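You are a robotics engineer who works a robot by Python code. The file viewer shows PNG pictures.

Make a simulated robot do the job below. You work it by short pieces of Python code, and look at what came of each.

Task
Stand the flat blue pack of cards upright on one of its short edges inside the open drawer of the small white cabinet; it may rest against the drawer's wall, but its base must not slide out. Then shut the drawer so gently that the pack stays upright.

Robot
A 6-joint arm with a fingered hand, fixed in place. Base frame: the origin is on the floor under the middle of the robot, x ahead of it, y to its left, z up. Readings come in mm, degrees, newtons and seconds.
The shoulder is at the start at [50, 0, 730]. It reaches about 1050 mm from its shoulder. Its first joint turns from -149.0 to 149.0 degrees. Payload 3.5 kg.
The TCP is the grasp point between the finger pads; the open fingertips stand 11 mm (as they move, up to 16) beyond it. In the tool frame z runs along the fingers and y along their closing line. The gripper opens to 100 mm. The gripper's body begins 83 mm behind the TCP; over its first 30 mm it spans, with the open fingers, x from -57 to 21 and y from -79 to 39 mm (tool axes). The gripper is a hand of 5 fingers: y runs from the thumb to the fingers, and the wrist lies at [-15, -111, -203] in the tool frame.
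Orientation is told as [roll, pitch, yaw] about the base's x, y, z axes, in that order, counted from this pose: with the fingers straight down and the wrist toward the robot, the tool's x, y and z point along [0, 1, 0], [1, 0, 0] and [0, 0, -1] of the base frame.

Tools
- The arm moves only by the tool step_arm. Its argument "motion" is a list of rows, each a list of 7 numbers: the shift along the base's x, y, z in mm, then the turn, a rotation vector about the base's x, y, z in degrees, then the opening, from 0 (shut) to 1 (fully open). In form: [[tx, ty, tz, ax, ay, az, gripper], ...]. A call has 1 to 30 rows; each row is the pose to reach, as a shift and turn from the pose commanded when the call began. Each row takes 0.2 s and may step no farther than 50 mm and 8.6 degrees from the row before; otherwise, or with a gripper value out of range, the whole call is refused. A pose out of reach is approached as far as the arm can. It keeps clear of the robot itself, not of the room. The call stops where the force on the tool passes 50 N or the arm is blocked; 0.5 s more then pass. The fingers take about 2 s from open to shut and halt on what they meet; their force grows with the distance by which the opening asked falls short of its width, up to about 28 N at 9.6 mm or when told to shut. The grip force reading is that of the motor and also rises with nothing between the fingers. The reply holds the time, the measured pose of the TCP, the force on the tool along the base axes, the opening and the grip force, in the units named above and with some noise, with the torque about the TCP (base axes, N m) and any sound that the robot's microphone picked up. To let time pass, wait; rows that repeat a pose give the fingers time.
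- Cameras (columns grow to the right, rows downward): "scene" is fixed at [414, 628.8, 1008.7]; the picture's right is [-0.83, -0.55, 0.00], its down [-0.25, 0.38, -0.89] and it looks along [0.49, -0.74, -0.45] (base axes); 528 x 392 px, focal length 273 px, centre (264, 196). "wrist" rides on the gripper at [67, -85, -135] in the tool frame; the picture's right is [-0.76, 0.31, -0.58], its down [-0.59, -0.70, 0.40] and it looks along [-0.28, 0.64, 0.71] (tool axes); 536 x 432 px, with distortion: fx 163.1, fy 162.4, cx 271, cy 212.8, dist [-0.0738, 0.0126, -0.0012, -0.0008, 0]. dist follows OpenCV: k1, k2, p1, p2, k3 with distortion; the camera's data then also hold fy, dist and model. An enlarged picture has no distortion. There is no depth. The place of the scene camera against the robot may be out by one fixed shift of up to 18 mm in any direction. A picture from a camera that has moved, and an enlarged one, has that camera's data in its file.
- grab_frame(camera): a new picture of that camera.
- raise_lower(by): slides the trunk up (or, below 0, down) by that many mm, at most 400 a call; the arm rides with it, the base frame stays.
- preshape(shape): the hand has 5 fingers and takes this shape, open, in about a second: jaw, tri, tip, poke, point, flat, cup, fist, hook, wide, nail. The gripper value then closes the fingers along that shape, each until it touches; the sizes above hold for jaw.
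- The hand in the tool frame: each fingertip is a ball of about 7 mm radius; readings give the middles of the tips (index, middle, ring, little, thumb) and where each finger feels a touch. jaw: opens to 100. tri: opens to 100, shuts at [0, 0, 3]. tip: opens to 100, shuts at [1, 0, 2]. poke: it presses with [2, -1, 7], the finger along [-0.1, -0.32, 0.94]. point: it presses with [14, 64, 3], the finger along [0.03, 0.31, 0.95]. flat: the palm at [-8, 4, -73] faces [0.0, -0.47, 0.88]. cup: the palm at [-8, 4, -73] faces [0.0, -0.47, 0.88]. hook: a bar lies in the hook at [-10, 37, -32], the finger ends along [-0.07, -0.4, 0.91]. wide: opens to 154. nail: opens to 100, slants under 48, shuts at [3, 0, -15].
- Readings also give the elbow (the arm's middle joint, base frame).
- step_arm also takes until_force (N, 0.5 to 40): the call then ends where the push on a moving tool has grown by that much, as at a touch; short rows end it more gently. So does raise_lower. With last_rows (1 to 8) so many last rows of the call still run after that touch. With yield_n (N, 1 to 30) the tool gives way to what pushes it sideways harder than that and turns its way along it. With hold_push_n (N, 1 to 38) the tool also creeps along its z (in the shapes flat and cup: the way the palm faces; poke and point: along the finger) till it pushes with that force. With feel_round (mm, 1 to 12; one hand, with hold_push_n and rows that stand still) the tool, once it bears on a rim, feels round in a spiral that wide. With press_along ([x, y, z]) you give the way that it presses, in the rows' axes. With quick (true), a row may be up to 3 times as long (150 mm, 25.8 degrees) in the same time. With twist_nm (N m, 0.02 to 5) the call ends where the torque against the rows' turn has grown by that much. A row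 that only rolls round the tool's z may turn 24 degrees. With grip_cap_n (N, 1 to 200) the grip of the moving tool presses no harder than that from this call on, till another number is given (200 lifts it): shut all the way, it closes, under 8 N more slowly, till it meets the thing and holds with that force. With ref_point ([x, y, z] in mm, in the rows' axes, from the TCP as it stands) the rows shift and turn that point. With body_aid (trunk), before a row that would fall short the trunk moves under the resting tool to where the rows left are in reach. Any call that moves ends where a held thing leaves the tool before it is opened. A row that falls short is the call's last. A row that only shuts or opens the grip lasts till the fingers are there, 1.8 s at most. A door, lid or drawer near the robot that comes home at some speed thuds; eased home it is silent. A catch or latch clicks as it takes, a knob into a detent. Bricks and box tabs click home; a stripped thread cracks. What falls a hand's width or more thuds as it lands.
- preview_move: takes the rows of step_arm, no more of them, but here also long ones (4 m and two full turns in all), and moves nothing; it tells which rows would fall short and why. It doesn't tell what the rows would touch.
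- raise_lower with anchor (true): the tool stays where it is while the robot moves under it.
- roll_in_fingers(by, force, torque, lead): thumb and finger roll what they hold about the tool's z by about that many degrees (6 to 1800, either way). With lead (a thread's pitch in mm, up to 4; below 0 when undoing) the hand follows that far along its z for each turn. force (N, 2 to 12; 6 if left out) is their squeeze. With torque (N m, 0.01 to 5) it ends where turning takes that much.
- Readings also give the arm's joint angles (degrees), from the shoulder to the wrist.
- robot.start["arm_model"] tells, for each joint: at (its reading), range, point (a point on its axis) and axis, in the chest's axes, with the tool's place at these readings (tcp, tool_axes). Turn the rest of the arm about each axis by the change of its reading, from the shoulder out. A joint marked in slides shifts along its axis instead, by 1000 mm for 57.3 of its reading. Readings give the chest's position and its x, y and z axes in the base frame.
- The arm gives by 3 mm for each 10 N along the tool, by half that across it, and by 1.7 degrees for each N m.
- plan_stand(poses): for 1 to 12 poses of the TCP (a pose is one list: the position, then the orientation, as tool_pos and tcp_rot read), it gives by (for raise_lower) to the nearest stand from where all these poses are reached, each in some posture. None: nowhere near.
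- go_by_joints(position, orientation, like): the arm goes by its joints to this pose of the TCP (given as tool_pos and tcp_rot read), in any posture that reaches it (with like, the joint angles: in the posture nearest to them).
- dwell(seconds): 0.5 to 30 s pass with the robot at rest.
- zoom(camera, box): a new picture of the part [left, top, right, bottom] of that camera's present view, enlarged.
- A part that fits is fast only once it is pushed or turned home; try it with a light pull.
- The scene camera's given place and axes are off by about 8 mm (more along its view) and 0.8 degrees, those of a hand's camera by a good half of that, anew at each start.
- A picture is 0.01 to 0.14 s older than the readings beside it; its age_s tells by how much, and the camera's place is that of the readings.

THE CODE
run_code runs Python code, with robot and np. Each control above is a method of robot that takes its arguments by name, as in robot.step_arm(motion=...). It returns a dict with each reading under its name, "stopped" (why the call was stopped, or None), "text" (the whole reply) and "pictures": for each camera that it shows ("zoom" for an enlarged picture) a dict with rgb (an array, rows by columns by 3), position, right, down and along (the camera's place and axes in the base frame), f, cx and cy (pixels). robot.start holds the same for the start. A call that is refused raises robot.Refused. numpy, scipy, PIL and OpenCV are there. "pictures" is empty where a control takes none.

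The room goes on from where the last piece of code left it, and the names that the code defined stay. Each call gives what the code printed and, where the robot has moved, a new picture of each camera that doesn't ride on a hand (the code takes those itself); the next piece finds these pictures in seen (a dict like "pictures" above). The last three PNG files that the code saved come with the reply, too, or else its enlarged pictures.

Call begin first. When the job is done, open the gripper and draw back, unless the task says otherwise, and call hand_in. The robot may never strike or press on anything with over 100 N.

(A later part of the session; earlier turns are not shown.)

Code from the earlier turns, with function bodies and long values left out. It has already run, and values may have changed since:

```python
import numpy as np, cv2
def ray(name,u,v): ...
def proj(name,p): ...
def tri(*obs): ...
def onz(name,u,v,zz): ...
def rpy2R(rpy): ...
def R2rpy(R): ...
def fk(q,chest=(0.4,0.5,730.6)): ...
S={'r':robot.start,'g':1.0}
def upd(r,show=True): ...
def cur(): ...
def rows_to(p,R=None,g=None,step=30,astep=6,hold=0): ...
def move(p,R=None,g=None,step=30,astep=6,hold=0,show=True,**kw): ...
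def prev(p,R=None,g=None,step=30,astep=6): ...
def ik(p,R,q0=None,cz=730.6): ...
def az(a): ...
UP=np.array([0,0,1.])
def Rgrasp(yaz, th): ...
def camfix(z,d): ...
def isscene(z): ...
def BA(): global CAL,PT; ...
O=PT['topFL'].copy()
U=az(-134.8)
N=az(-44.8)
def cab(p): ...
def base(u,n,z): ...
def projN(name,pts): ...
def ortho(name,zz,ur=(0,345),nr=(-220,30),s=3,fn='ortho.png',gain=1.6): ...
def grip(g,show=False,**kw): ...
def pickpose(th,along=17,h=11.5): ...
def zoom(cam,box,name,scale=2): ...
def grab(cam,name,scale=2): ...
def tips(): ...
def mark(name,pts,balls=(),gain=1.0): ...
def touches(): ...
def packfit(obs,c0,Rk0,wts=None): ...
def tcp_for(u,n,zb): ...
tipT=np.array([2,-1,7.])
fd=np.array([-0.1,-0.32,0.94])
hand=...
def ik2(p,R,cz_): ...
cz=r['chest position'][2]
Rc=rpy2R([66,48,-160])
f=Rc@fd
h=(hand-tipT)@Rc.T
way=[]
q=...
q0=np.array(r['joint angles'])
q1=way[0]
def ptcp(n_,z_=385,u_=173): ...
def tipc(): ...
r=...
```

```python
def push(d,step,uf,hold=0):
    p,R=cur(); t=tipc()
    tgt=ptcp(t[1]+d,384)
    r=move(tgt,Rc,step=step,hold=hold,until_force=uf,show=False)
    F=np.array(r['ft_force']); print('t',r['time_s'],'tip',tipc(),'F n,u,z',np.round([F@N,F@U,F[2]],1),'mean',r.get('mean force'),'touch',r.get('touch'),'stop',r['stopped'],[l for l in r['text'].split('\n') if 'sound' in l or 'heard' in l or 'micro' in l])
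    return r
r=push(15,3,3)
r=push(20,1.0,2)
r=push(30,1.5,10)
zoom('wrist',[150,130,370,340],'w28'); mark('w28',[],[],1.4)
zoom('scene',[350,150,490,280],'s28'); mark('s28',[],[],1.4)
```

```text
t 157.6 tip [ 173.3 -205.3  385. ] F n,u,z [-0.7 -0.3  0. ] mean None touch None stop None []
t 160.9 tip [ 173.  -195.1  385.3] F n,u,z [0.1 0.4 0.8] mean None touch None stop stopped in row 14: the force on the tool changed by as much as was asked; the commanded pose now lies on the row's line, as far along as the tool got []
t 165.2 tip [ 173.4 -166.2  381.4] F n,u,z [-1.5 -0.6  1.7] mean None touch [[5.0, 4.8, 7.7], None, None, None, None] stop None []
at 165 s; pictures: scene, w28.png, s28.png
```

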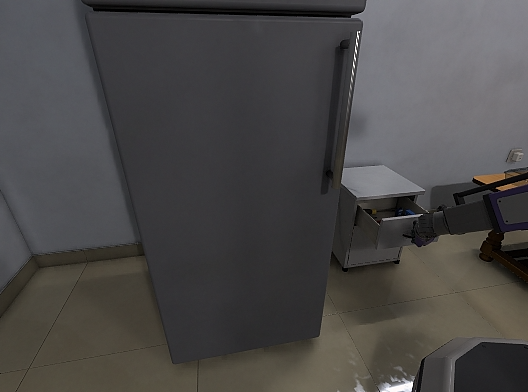

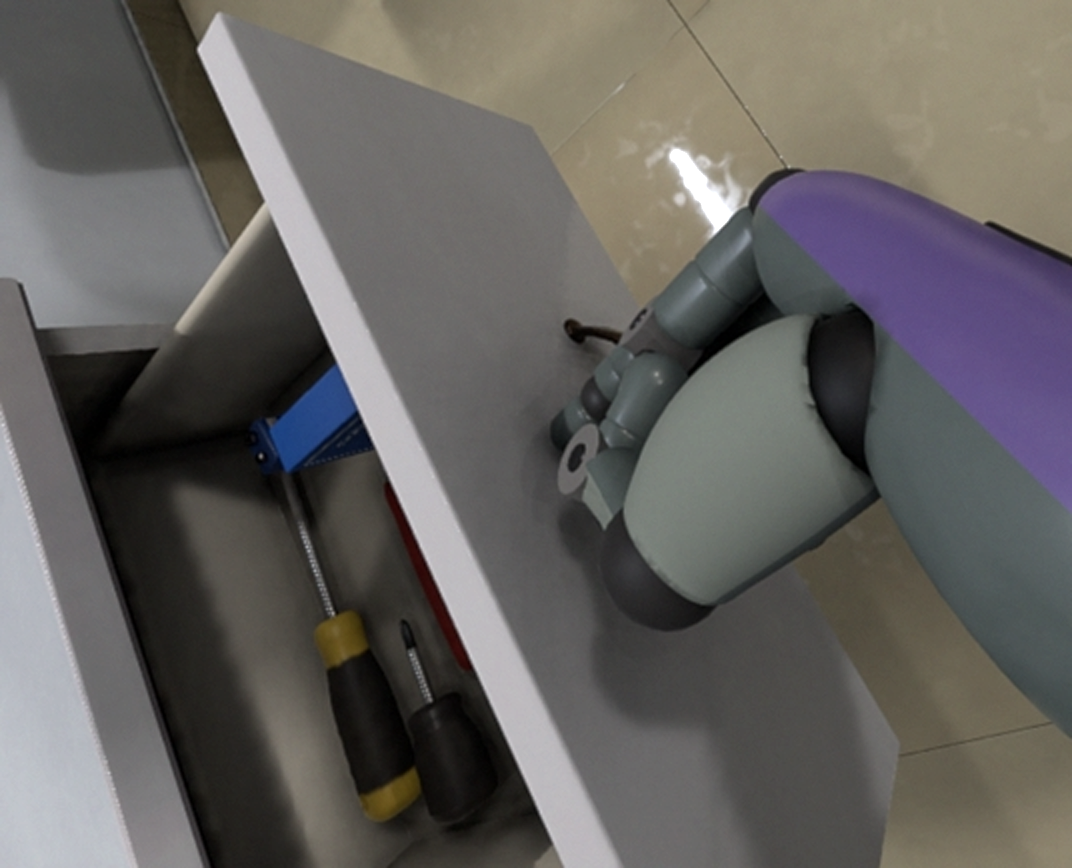

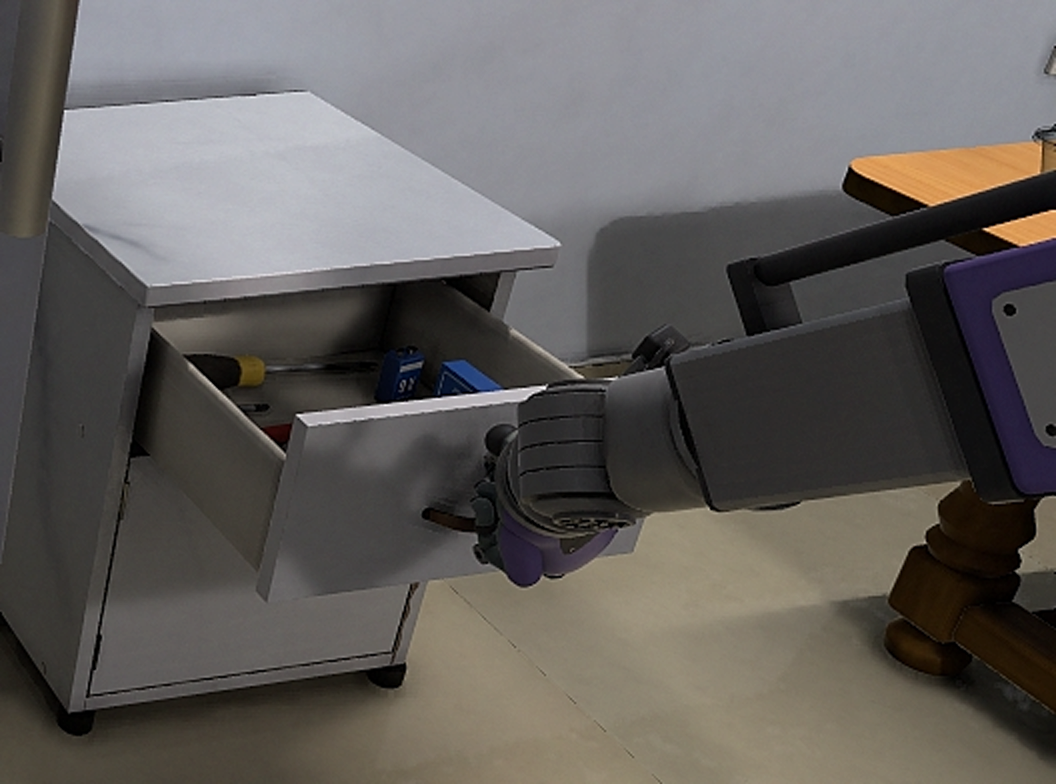

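```python
def push(d,step,uf,hold=0):
    n=int(np.ceil(abs(d)/step)); rows=[[float(x) for x in N*d*i/n]+[0,0,0,S['g']] for i in range(1,n+1)]; rows+=[rows[-1]]*hold
    r=upd(robot.step_arm(motion=rows,until_force=uf),False)
    F=np.array(r['ft_force']); print('t',r['time_s'],'tip',tipc(),'F n,u,z',np.round([F@N,F@U,F[2]],1),'mean',r.get('mean force'),'touch',r.get('touch'),'stop',r['stopped'],[k for k in r if k not in robot.start and k not in ('touch','mean force')],[l for l in r['text'].split('\n') if 'sound' in l or 'heard' in l or 'micro' in l])
    return r
r=push(56,2,8)
zoom('wrist',[150,130,370,340],'w29'); mark('w29',[],[],1.6)
if not r['stopped']: r=push(40,2,8)
zoom('wrist',[150,130,370,340],'w30'); mark('w30',[],[],1.8)
zoom('scene',[340,160,450,260],'s30'); mark('s30',[],[],1.6)
```

```text
t 171.4 tip [ 171.5 -110.1  383.2] F n,u,z [-2.2  0.2  0.4] mean None touch [[4.4, 5.7, 7.7], None, None, None, None] stop None ["joints allow a turn about the tool's z of"] []
t 175.7 tip [173.2 -69.3 382.5] F n,u,z [-1.7 -1.  -0.7] mean None touch [[7.0, -6.1, 4.1], None, None, None, None] stop None ["joints allow a turn about the tool's z of"] []
at 176 s; pictures: scene, w29.png, w30.png, s30.png
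```

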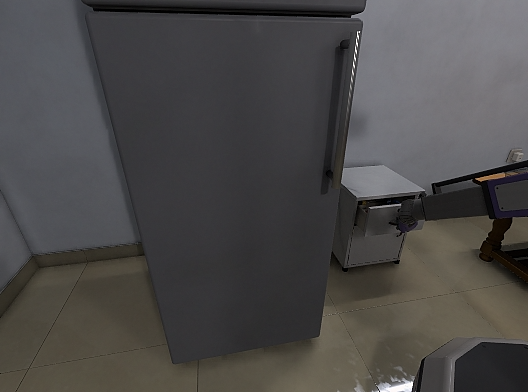

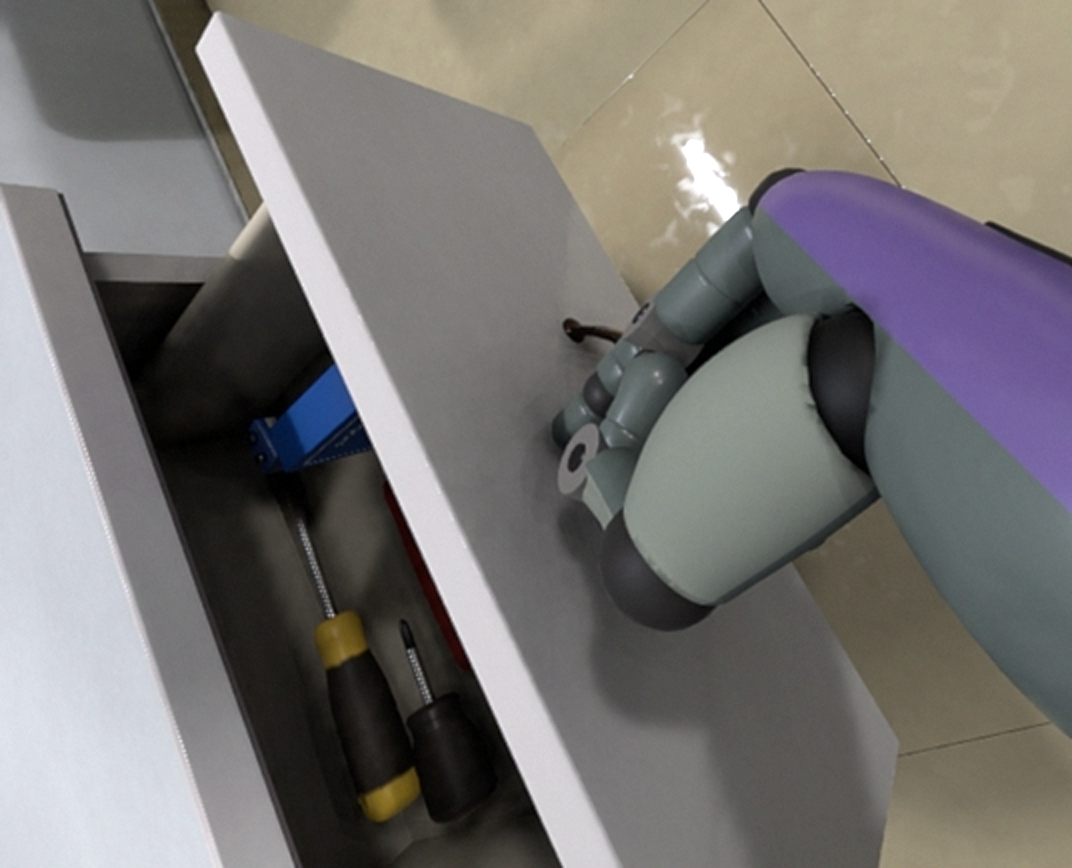

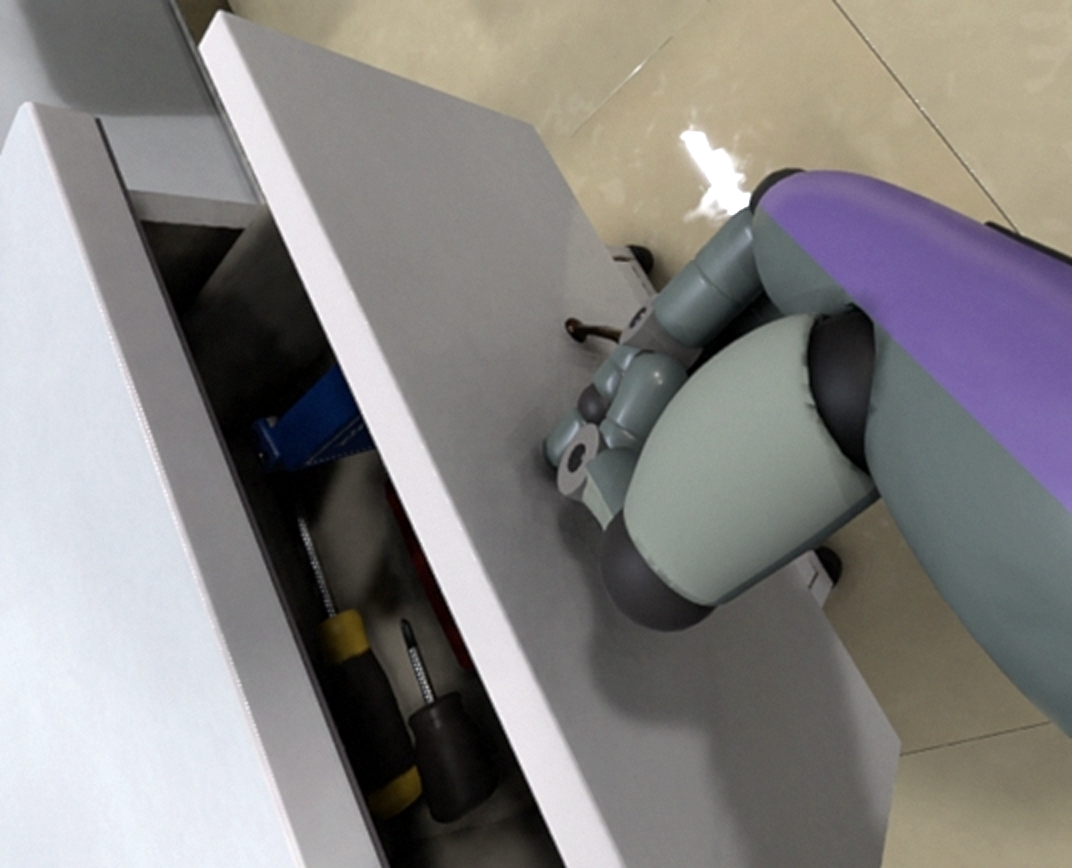

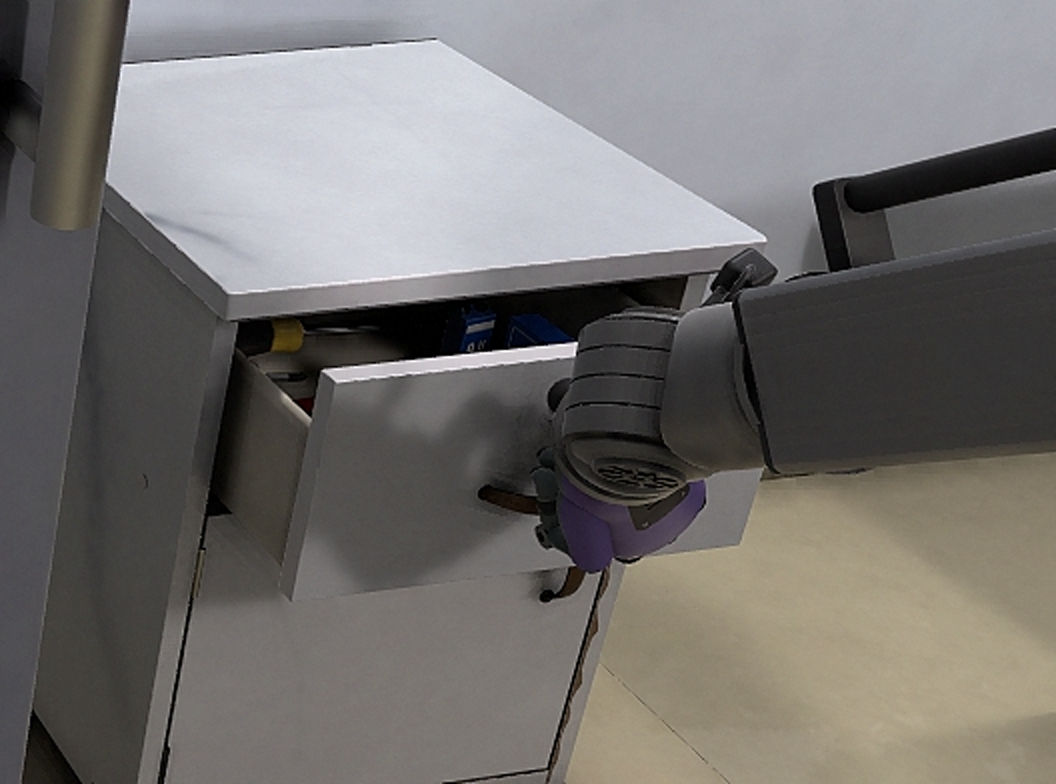

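```python
r=push(30,1.5,6); print(r['fingertips'])
zoom('wrist',[150,130,370,340],'w31'); mark('w31',[],[],2.0)
if not r['stopped']: r=push(30,1.2,6); print(r['fingertips'])
zoom('wrist',[150,130,370,340],'w32'); mark('w32',[],[],1.6)
zoom('scene',[340,160,450,260],'s32'); mark('s32',[],[],1.6)
```

```text
t 179.9 tip [173.1 -39.9 384. ] F n,u,z [-3.3  0.9  0.1] mean None touch [[6.8, -1.7, 6.3], None, None, None, None] stop None ["joints allow a turn about the tool's z of"] []
[[4.1, -3.8, -3.3], [-9.5, -11.6, -31.3], [-23.1, -16.6, -40.8], [-35.4, -15.4, -48.2], [7.2, -2.4, -39.4]]
t 185.5 tip [173.7 -10.6 383.3] F n,u,z [-2.5 -0.1 -0.6] mean None touch [[6.0, 1.1, 7.7], None, None, None, None] stop None ["joints allow a turn about the tool's z of"] []
[[3.1, -0.3, -0.7], [-9.5, -11.6, -31.3], [-23.1, -16.6, -40.8], [-35.4, -15.4, -48.2], [7.2, -2.4, -39.4]]
at 185 s; pictures: scene, w31.png, w32.png, s32.png
```

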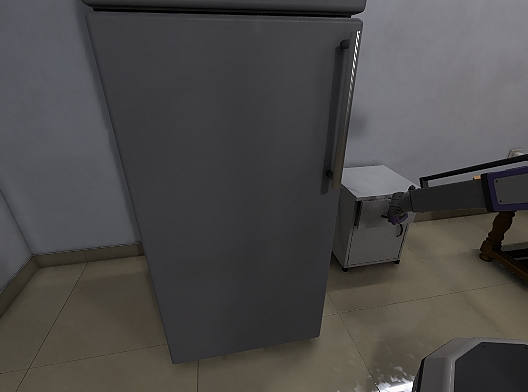

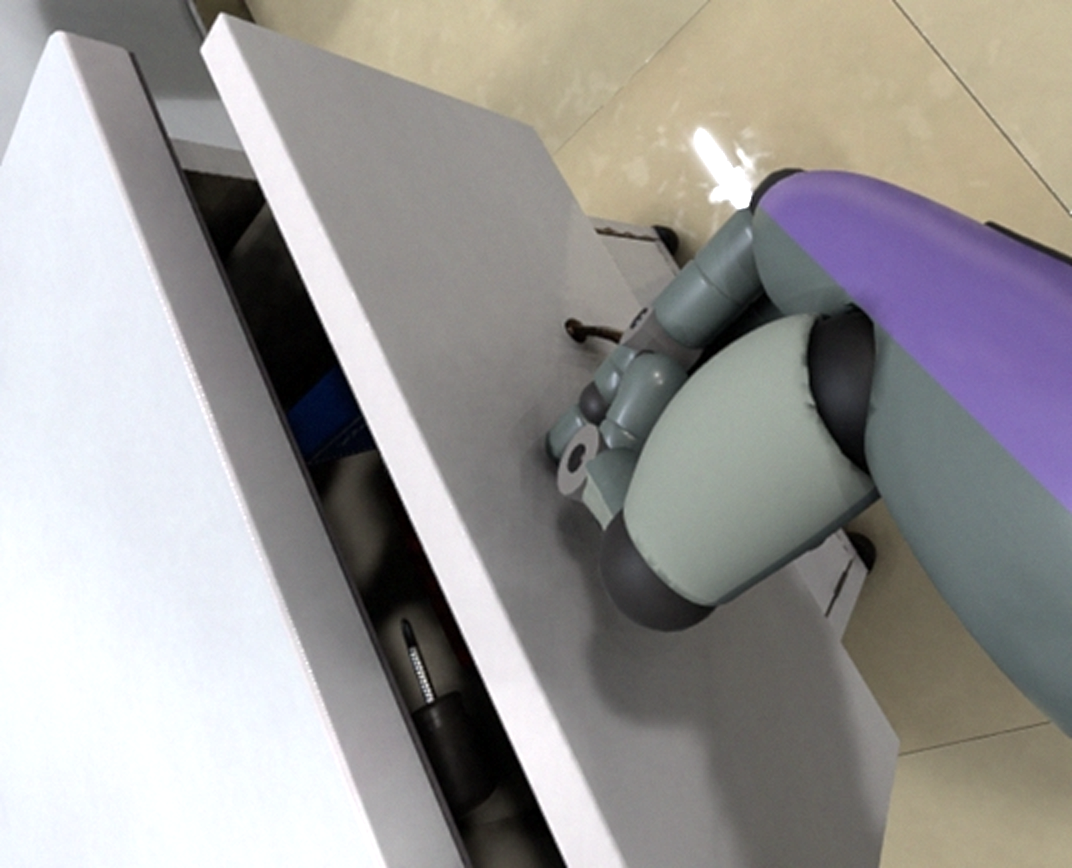

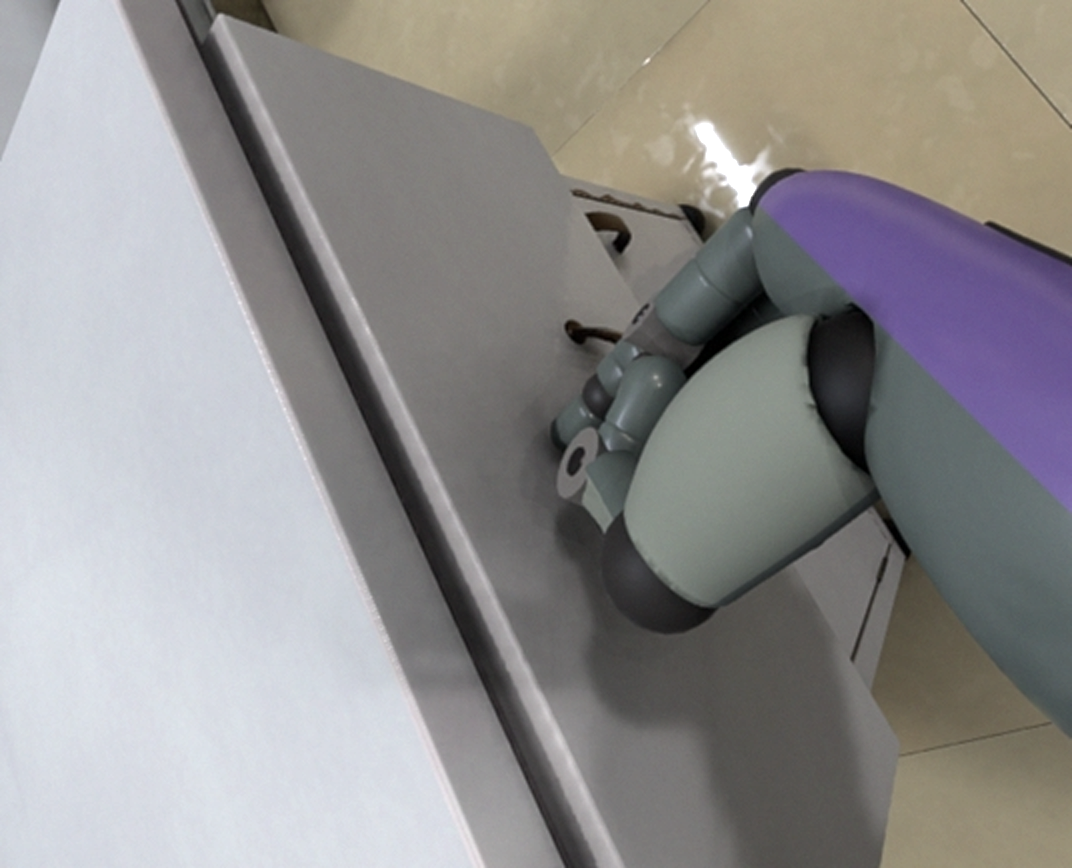

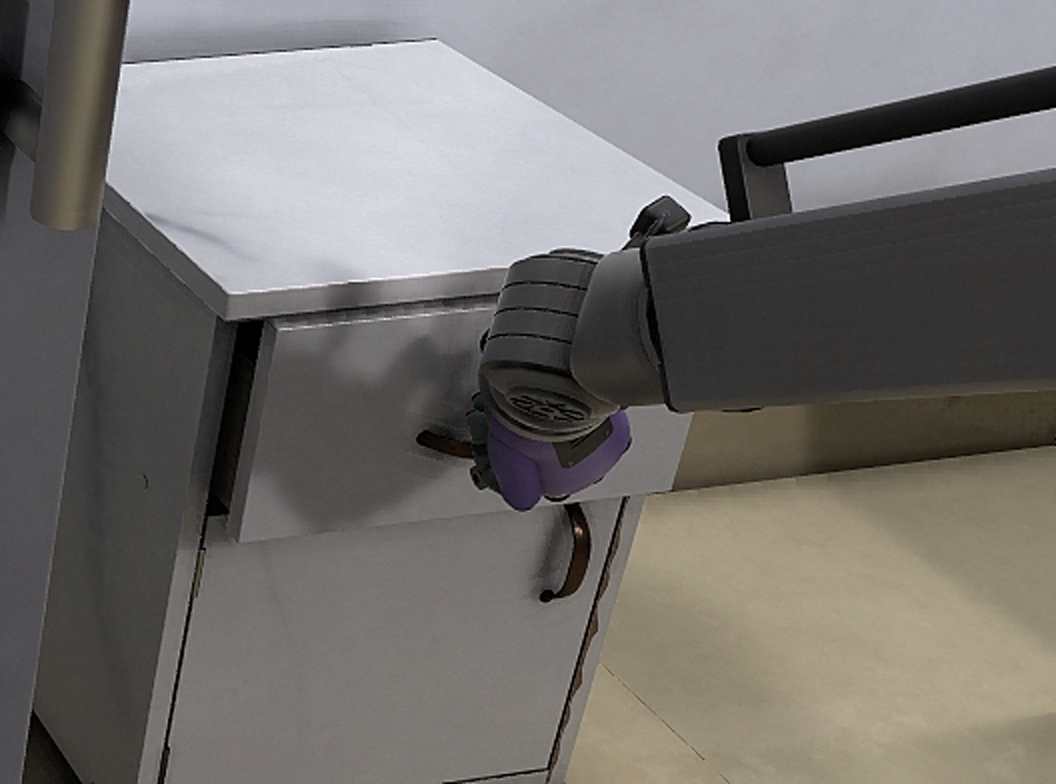

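```python
k,e=tri(('w28',657,572),('s28',501,439)); print(cab(k),e,'tip then n=-166.2 -> knuckle behind tip by',-166.2-cab(k)[1])
# lower door plane: bottom left corner of the door in the scene picture, assuming u = 27.6 like the drawer front
o,d=ray('s25',134,718); t=(27.6-(o-O)@U)/(d@U); print('door corner',cab(o+d*t))
o,d=ray('s32',205,517); t=(27.6-(o-O)@U)/(d@U); print('door top corner',cab(o+d*t))
o,d=ray('s32',238,543); t=(27.6-(o-O)@U)/(d@U); print('drawer bottom corner',cab(o+d*t))
```

```text
[ 137.8 -204.8  428.6] [2.5, 2.5] tip then n=-166.2 -> knuckle behind tip by 38.60000000000002
door corner [27.6 27.8 32.8]
door top corner [ 27.6  29.9 275.4]
drawer bottom corner [ 27.6  -8.9 281.8]
at 185 s; pictures: none, as the robot has not moved
```

```python
r=push(-30,5,5)
pv=robot.preview_move(motion=rows_to(ptcp(-40,360,110),Rc,None,10,5)); print(pv['text'].split('\n')[0])
r=move(ptcp(-40,360,110),Rc,step=10,hold=2); print(tipc())
r=move(ptcp(-18,360,110),Rc,step=4,until_force=3); print(tipc())
r=push(30,1.0,6); print(r['fingertips'])
zoom('wrist',[130,110,390,360],'w33'); mark('w33',[],[],1.4)
zoom('scene',[340,160,450,260],'s33'); mark('s33',[],[],1.6)
```

```text
t 187.2 tip [173.7 -38.2 383.6] F n,u,z [ 0.3  0.4 -0.6] mean None touch None stop None ["joints allow a turn about the tool's z of"] []
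every row is in reach
{'time_s': 189.1, 'tool_pos': [561.7, -536.7, 358.9], 'tcp_rot': [66.1, 47.8, -160.3], 'ft_force': [-0.7, -0.5, -0.7], 'wrist_torque': [-0.03, 0.01, -0.01], 'finger_gap': 0.0, 'gripper_force': 0.1, 'joint angles': [36.5, 54.9, 0.0, 13.4, -65.7, -36.6, -139.6], 'stopped': None}
[108.2 -40.2 359. ]
{'time_s': 190.8, 'tool_pos': [575.7, -553.3, 359.2], 'tcp_rot': [66.1, 47.7, -159.9], 'ft_force': [0.2, -0.9, -0.2], 'wrist_torque': [0.0, 0.02, -0.02], 'finger_gap': 0.0, 'gripper_force': 0.0, 'joint angles': [37.2, 55.9, 0.0, 14.3, -64.5, -36.2, -141.9], 'stopped': None}
[110.1 -18.6 359.3]
t 197.3 tip [111.9  10.6 359.4] F n,u,z [-2.8 -1.4 -0.5] mean None touch [[5.1, 4.9, 8.0], None, None, None, None] stop None ["joints allow a turn about the tool's z of"] []
[[3.4, 2.0, 0.6], [-9.5, -11.6, -31.3], [-23.1, -16.6, -40.8], [-35.4, -15.4, -48.2], [7.2, -2.4, -39.4]]
at 197 s; pictures: scene, w33.png, s33.png
```

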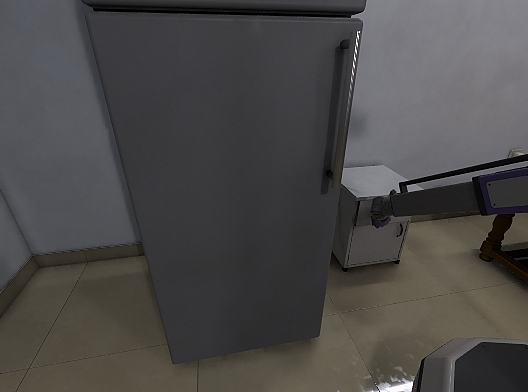

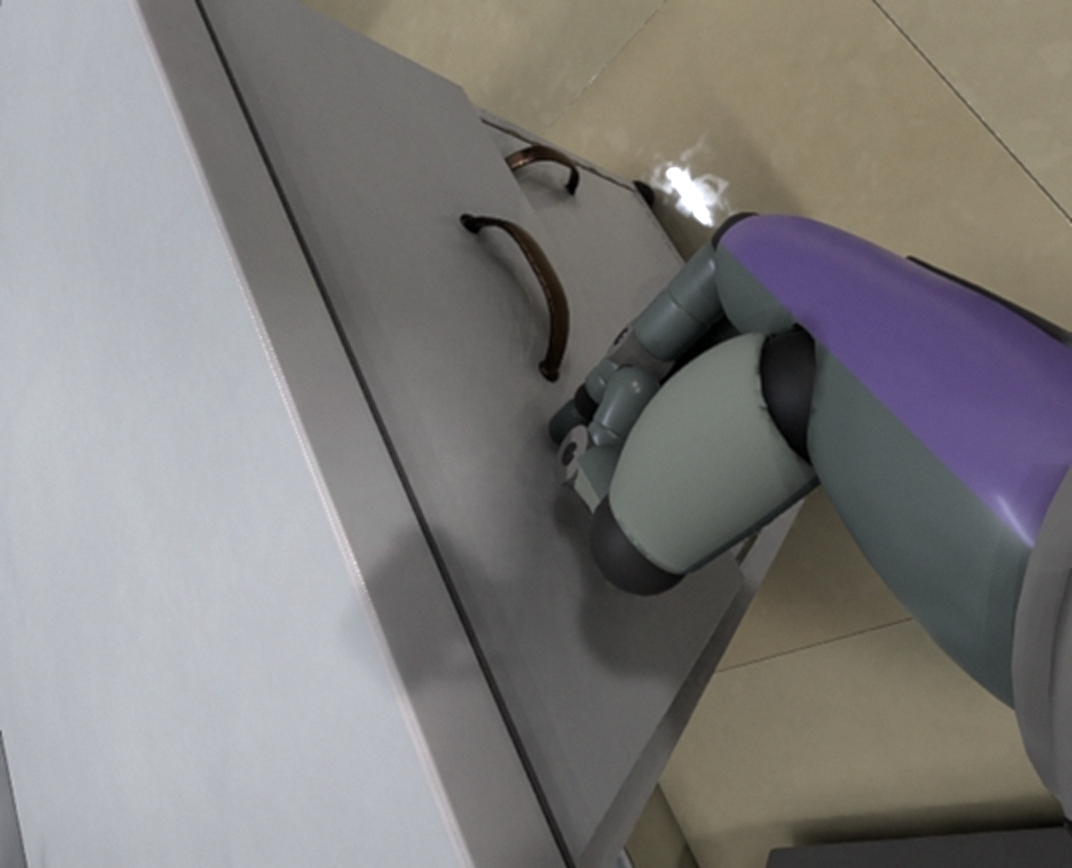

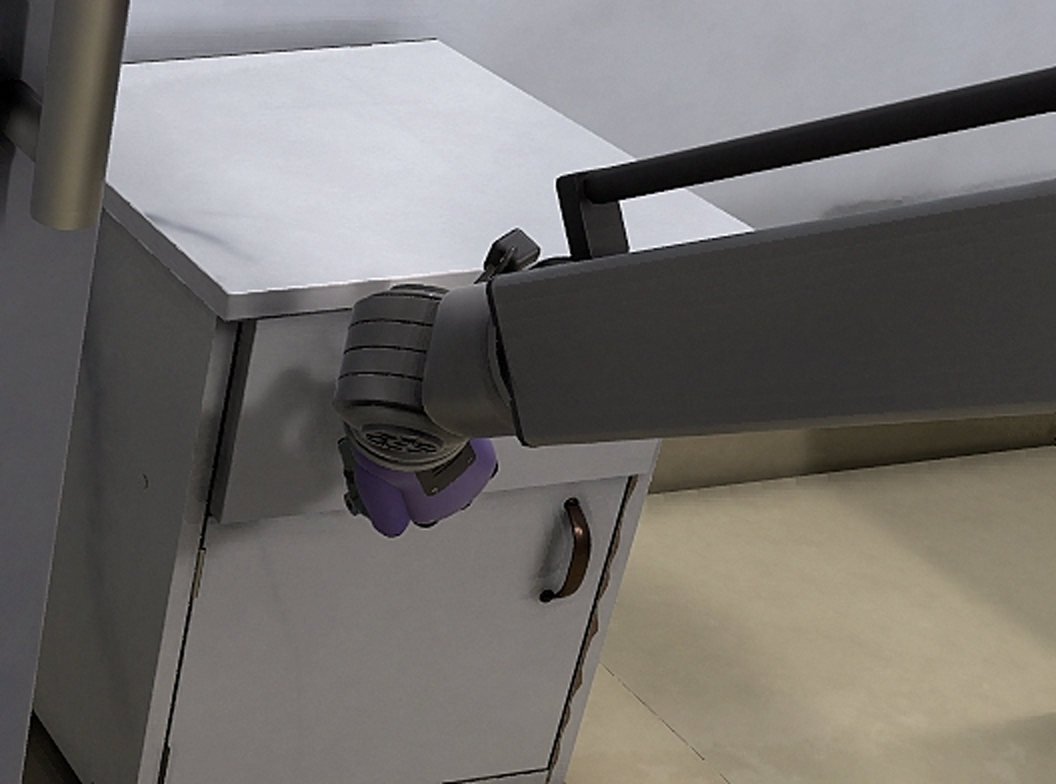

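```python
r=push(22,0.8,4); print(r['text'])
r=upd(robot.dwell(seconds=0.6),False); F=np.array(r['mean force']); print('mean push',F@N,r.get('touch'),r['fingertips'],tipc())
zoom('wrist',[130,110,390,360],'w34'); mark('w34',[],[],1.4)
zoom('scene',[340,160,450,260],'s34'); mark('s34',[],[],1.6)
```

```text
t 202.1 tip [111.6  25.3 360. ] F n,u,z [-2.  -0.6  0.7] mean None touch [[5.8, 4.7, 7.5], None, None, None, None] stop stopped in row 22: the force on the tool changed by as much as was asked; the commanded pose now lies on the row's line, as far along as the tool got ["joints allow a turn about the tool's z of", 'heard', 'stopped in row 22'] ['heard: thud']
time_s: 202.1
tool_pos: [605.7, -585.3, 359.9]
tcp_rot: [66.0, 47.8, -160.0]
ft_force: [-1.0, 1.8, 0.7]
wrist_torque: [-0.01, 0.0, -0.02]
finger_gap: 0.0
gripper_force: 0.1
shape: poke
fingertips: [[2.4, 0.8, 0.7], [-9.5, -11.6, -31.3], [-23.1, -16.6, -40.8], [-35.4, -15.4, -48.2], [7.2, -2.4, -39.4]]
touch: [[5.8, 4.7, 7.5], -, -, -, -]
joint angles: [37.8, 57.8, 0.0, 16.4, -62.2, -36.6, -145.1]
elbow: [493.4, -344.7, 542.5]
joints allow a turn about the tool's z of: [50.0, -70.0]
trunk travel left (down, up): [-393.0, 317.0]
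chest position: [0.5, -0.7, 898.2]
chest axes: [[1.0, -0.0001, -0.0006], [0.0001, 1.0, 0.0003], [0.0006, -0.0003, 1.0]]
heard: thud
stopped in row 22: the force on the tool changed by as much as was asked; the commanded pose now lies on the row's line, as far along as the tool got
mean push -1.6476228105712283 [[4.8, 5.2, 8.5], None, None, None, None] [[2.4, 0.8, 0.7], [-9.5, -11.6, -31.3], [-23.1, -16.6, -40.8], [-35.4, -15.4, -48.2], [7.2, -2.4, -39.4]] [111.7  25.2 360. ]
at 203 s; pictures: scene, w34.png, s34.png
```

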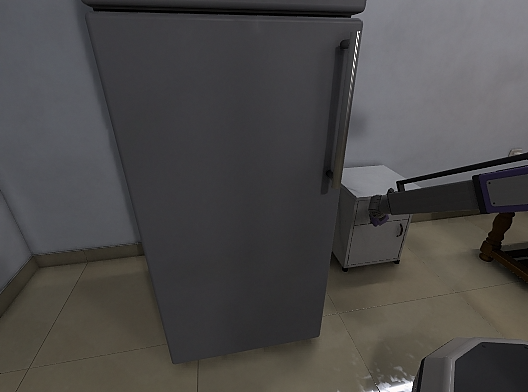

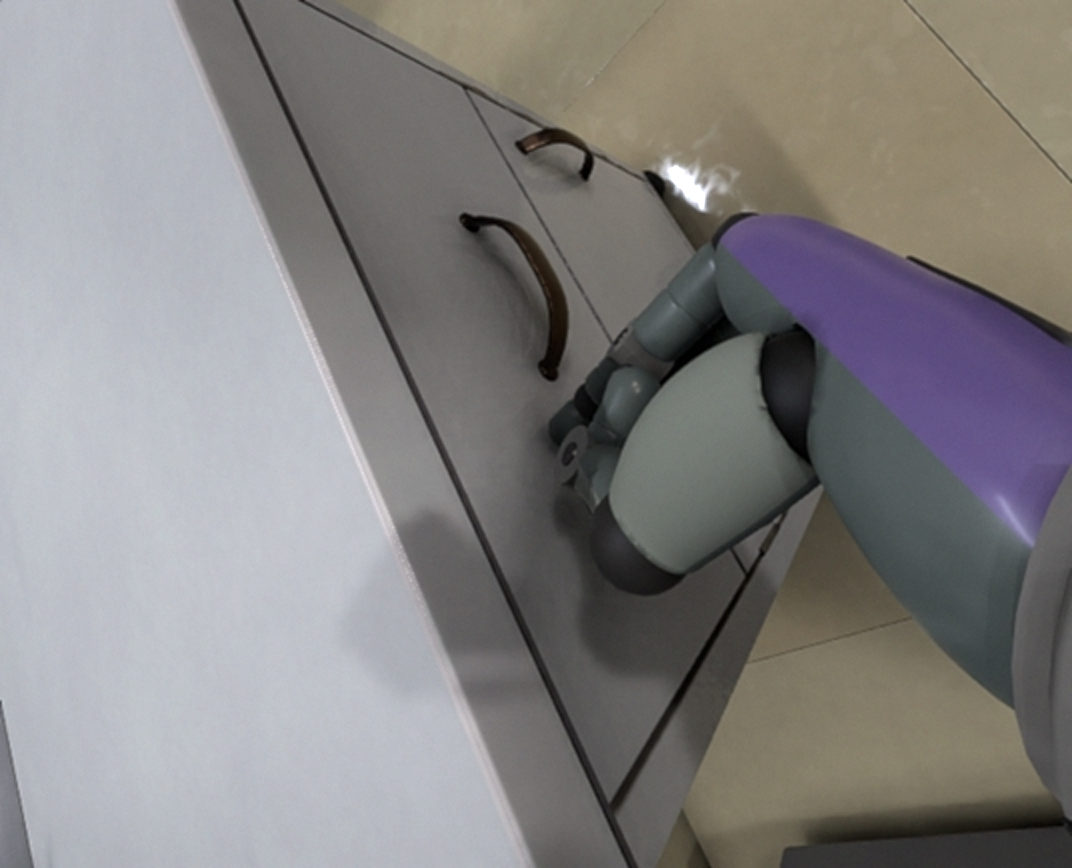

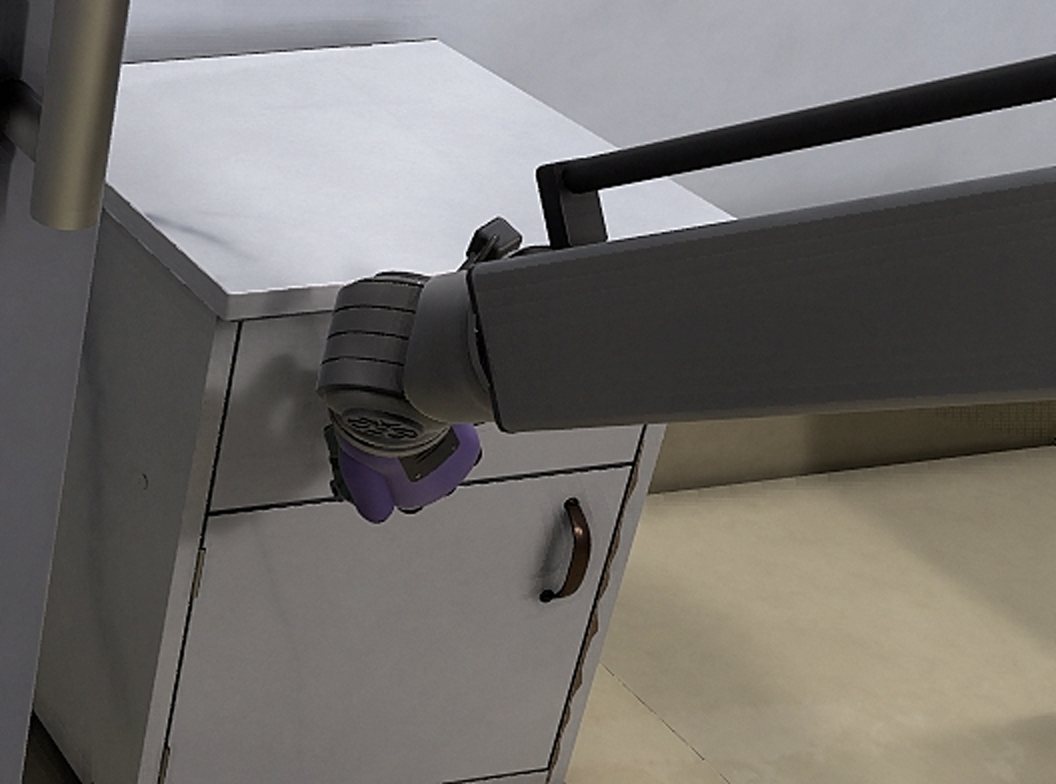

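```python
r=push(-10,1.5,5); r=push(-60,5,5,hold=2)
zoom('wrist',[130,110,390,360],'w35'); mark('w35',[],[],1.5)
zoom('scene',[345,180,425,255],'s35'); mark('s35',[],[],1.6)
```

```text
t 204.4 tip [111.5  14.2 359. ] F n,u,z [-1.  -0.1  0.3] mean None touch None stop None ["joints allow a turn about the tool's z of"] []
t 207.4 tip [112.2 -43.5 360.7] F n,u,z [ 0.1 -0.6 -0.4] mean [-0.26, 0.14, -0.22] touch None stop None ["joints allow a turn about the tool's z of"] []
at 207 s; pictures: scene, w35.png, s35.png
```

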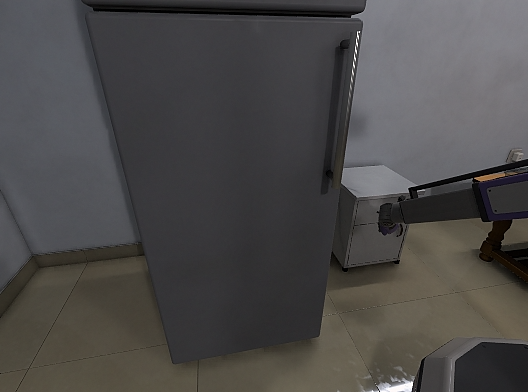

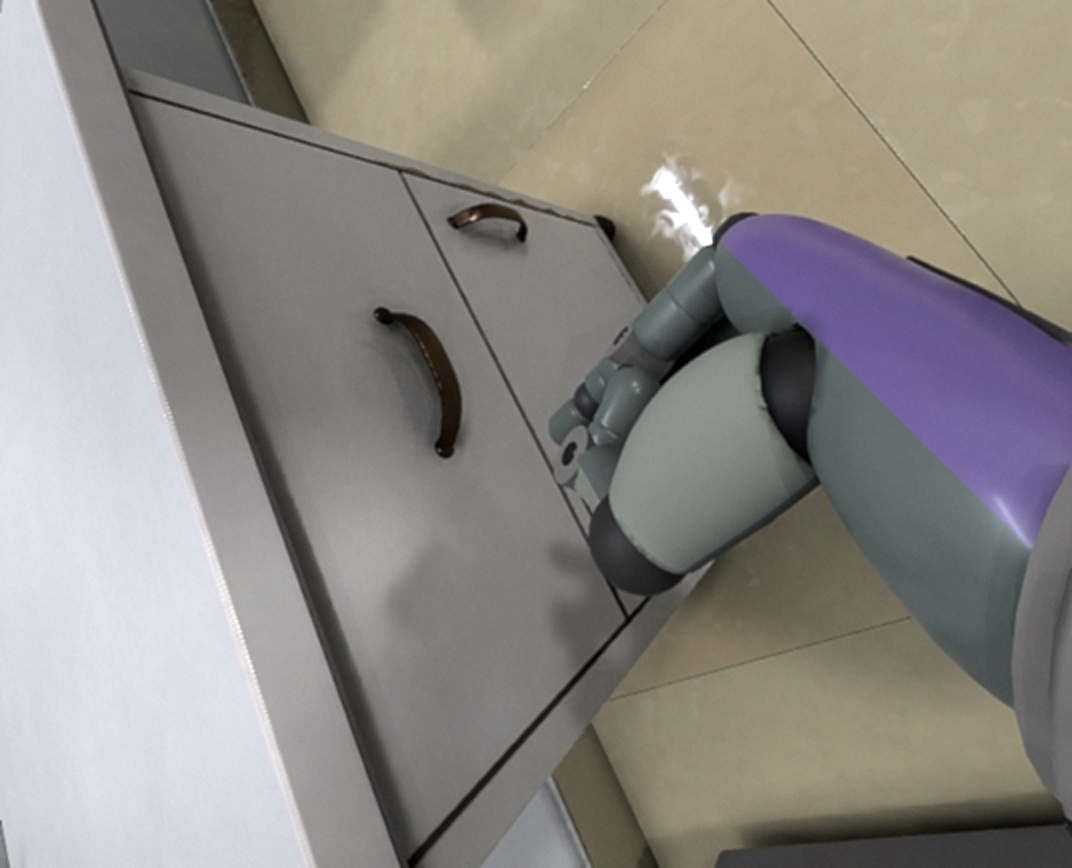

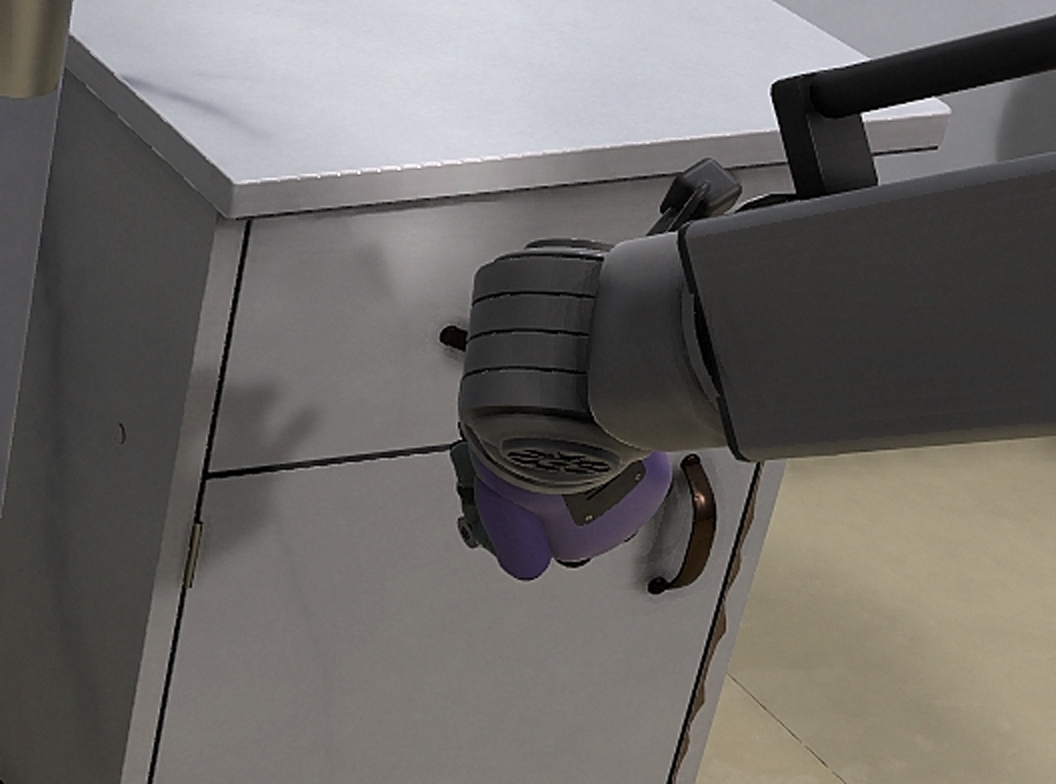

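```python
hr,e=tri(('w34',468,222),('w35',381,316)); print('right post',cab(hr),e)
hl,e=tri(('w34',548,371),('w35',444,451),('s35',451,335)); print('left post',cab(hl),e)
zh=(hr[2]+hl[2])/2
for nm,pts_,dz in (('w34',[(520,228),(545,254),(562,290),(568,320)],-4.5),('w34',[(510,234),(530,265),(545,295),(551,325)],4.5),('w35',[(420,322),(442,346),(457,376),(462,405)],-4.5),('w35',[(410,326),(426,355),(440,385),(444,412)],4.5)):
    print(nm,dz,[cab(onz(nm,u,v,zh+dz)).tolist() for u,v in pts_])
def Rh(yaw,tilt):
    d=N*np.cos(np.radians(yaw))+U*np.sin(np.radians(yaw)); t=np.radians(tilt)
    z=d*np.cos(t)-UP*np.sin(t); y=-UP*np.cos(t)-d*np.sin(t); return np.array([np.cross(y,z),y,z]).T
cz=S['r']['chest position'][2]
for yaw in (12,18,24):
    for tilt in (0,8,15):
        q=S['r']['joint angles']; o=[]
        for n_ in (8,-95):
            q,ok,c=ik(base(172,n_,342),Rh(yaw,tilt),q,cz); o.append((q[[1,3,4,5,6]].round().tolist(),ok))
        print(yaw,tilt,o)
```

```text
right post [205.2  22.1 351.1] [0.0, 0.0]
left post [137.6  27.4 343.2] [0.4, 2.1, 1.9]
w34 -4.5 [[191.8, 7.5, 342.6], [176.0, 3.6, 342.6], [160.1, 4.9, 342.6], [149.3, 9.0, 342.6]]
w34 4.5 [[187.4, 7.6, 351.6], [172.1, 6.7, 351.6], [159.1, 7.3, 351.6], [148.6, 11.2, 351.6]]
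w35 -4.5 [[193.7, 9.8, 342.6], [176.9, 4.1, 342.6], [161.1, 3.9, 342.6], [149.0, 8.7, 342.6]]
w35 4.5 [[190.1, 7.6, 351.6], [174.2, 6.4, 351.6], [159.1, 6.4, 351.6], [148.4, 11.2, 351.6]]
12 0 [([54.0, 15.0, -83.0, -7.0, -91.0], True), ([48.0, 11.0, -123.0, -8.0, -52.0], True)]
12 8 [([56.0, 15.0, -29.0, -13.0, -145.0], True), ([51.0, 11.0, -43.0, -9.0, -132.0], True)]
12 15 [([58.0, 16.0, -15.0, -21.0, -159.0], True), ([53.0, 11.0, -18.0, -16.0, -157.0], True)]
18 0 [([54.0, 16.0, -82.0, -14.0, -88.0], True), ([49.0, 11.0, -103.0, -14.0, -66.0], True)]
18 8 [([56.0, 16.0, -44.0, -17.0, -126.0], True), ([51.0, 11.0, -57.0, -14.0, -112.0], True)]
18 15 [([58.0, 16.0, -25.0, -24.0, -144.0], True), ([54.0, 11.0, -30.0, -19.0, -138.0], True)]
24 0 [([54.0, 16.0, -79.0, -20.0, -86.0], True), ([49.0, 12.0, -93.0, -20.0, -71.0], True)]
24 8 [([57.0, 16.0, -51.0, -22.0, -114.0], True), ([52.0, 11.0, -62.0, -19.0, -102.0], True)]
24 15 [([59.0, 16.0, -33.0, -27.0, -131.0], True), ([54.0, 11.0, -39.0, -23.0, -125.0], True)]
at 207 s; pictures: none, as the robot has not moved
```

```python
Rk_=Rh(18,15)
pa=base(160,-70,358)
pv=robot.preview_move(motion=rows_to(pa,Rk_,None,12,4)); print(pv['text'].split('\n')[0])
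r=move(pa,Rk_,step=12,astep=4)
r=upd(robot.preshape(shape='tri'),False); S['g']=1.0
r=grip(0.28); print(r['finger_gap'],r['fingertips'])
hb=base(173,6,343.5)
r=move(hb-Rk_[:,2]*35,Rk_,step=8,hold=2,until_force=4)
print([cab(t) for t in tips()])
zoom('wrist',[190,170,340,320],'w36'); mark('w36',[base(173,8.5,343.5),base(137,27,343.5),base(208.5,27,343.5)],tips(),1.8)
zoom('scene',[355,180,435,255],'s36'); mark('s36',[],tips(),1.6)
```

```text
every row is in reach
{'time_s': 210.2, 'tool_pos': [508.7, -557.5, 356.6], 'tcp_rot': [-1.7, 75.1, 115.7], 'ft_force': [0.4, -0.2, -0.1], 'wrist_torque': [-0.02, 0.0, -0.03], 'finger_gap': 0.0, 'gripper_force': 0.1, 'joint angles': [45.6, 55.9, 0.0, 11.4, -28.8, -21.3, -139.0], 'stopped': None}
28.0 [[8.9, 20.6, 3.8], [-8.5, 20.3, 2.4], [-23.1, -16.6, -40.8], [-32.9, -16.4, -48.4], [-0.1, -22.4, 3.2]]
{'time_s': 215.9, 'tool_pos': [537.0, -591.4, 353.7], 'tcp_rot': [0.3, 75.1, 117.5], 'ft_force': [-0.5, -0.2, -0.6], 'wrist_torque': [0.02, 0.0, 0.01], 'finger_gap': 27.6, 'gripper_force': 0.0, 'joint angles': [45.9, 57.7, 0.0, 13.7, -27.2, -23.0, -141.3], 'stopped': None}
[array([170.6, -30.6, 332.8]), array([153.6, -26.4, 333.5]), array([129.7, -52.6, 380.2]), array([118.1, -56.6, 381.9]), array([165.2, -17.8, 374.5])]
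at 216 s; pictures: scene, w36.png, s36.png
```

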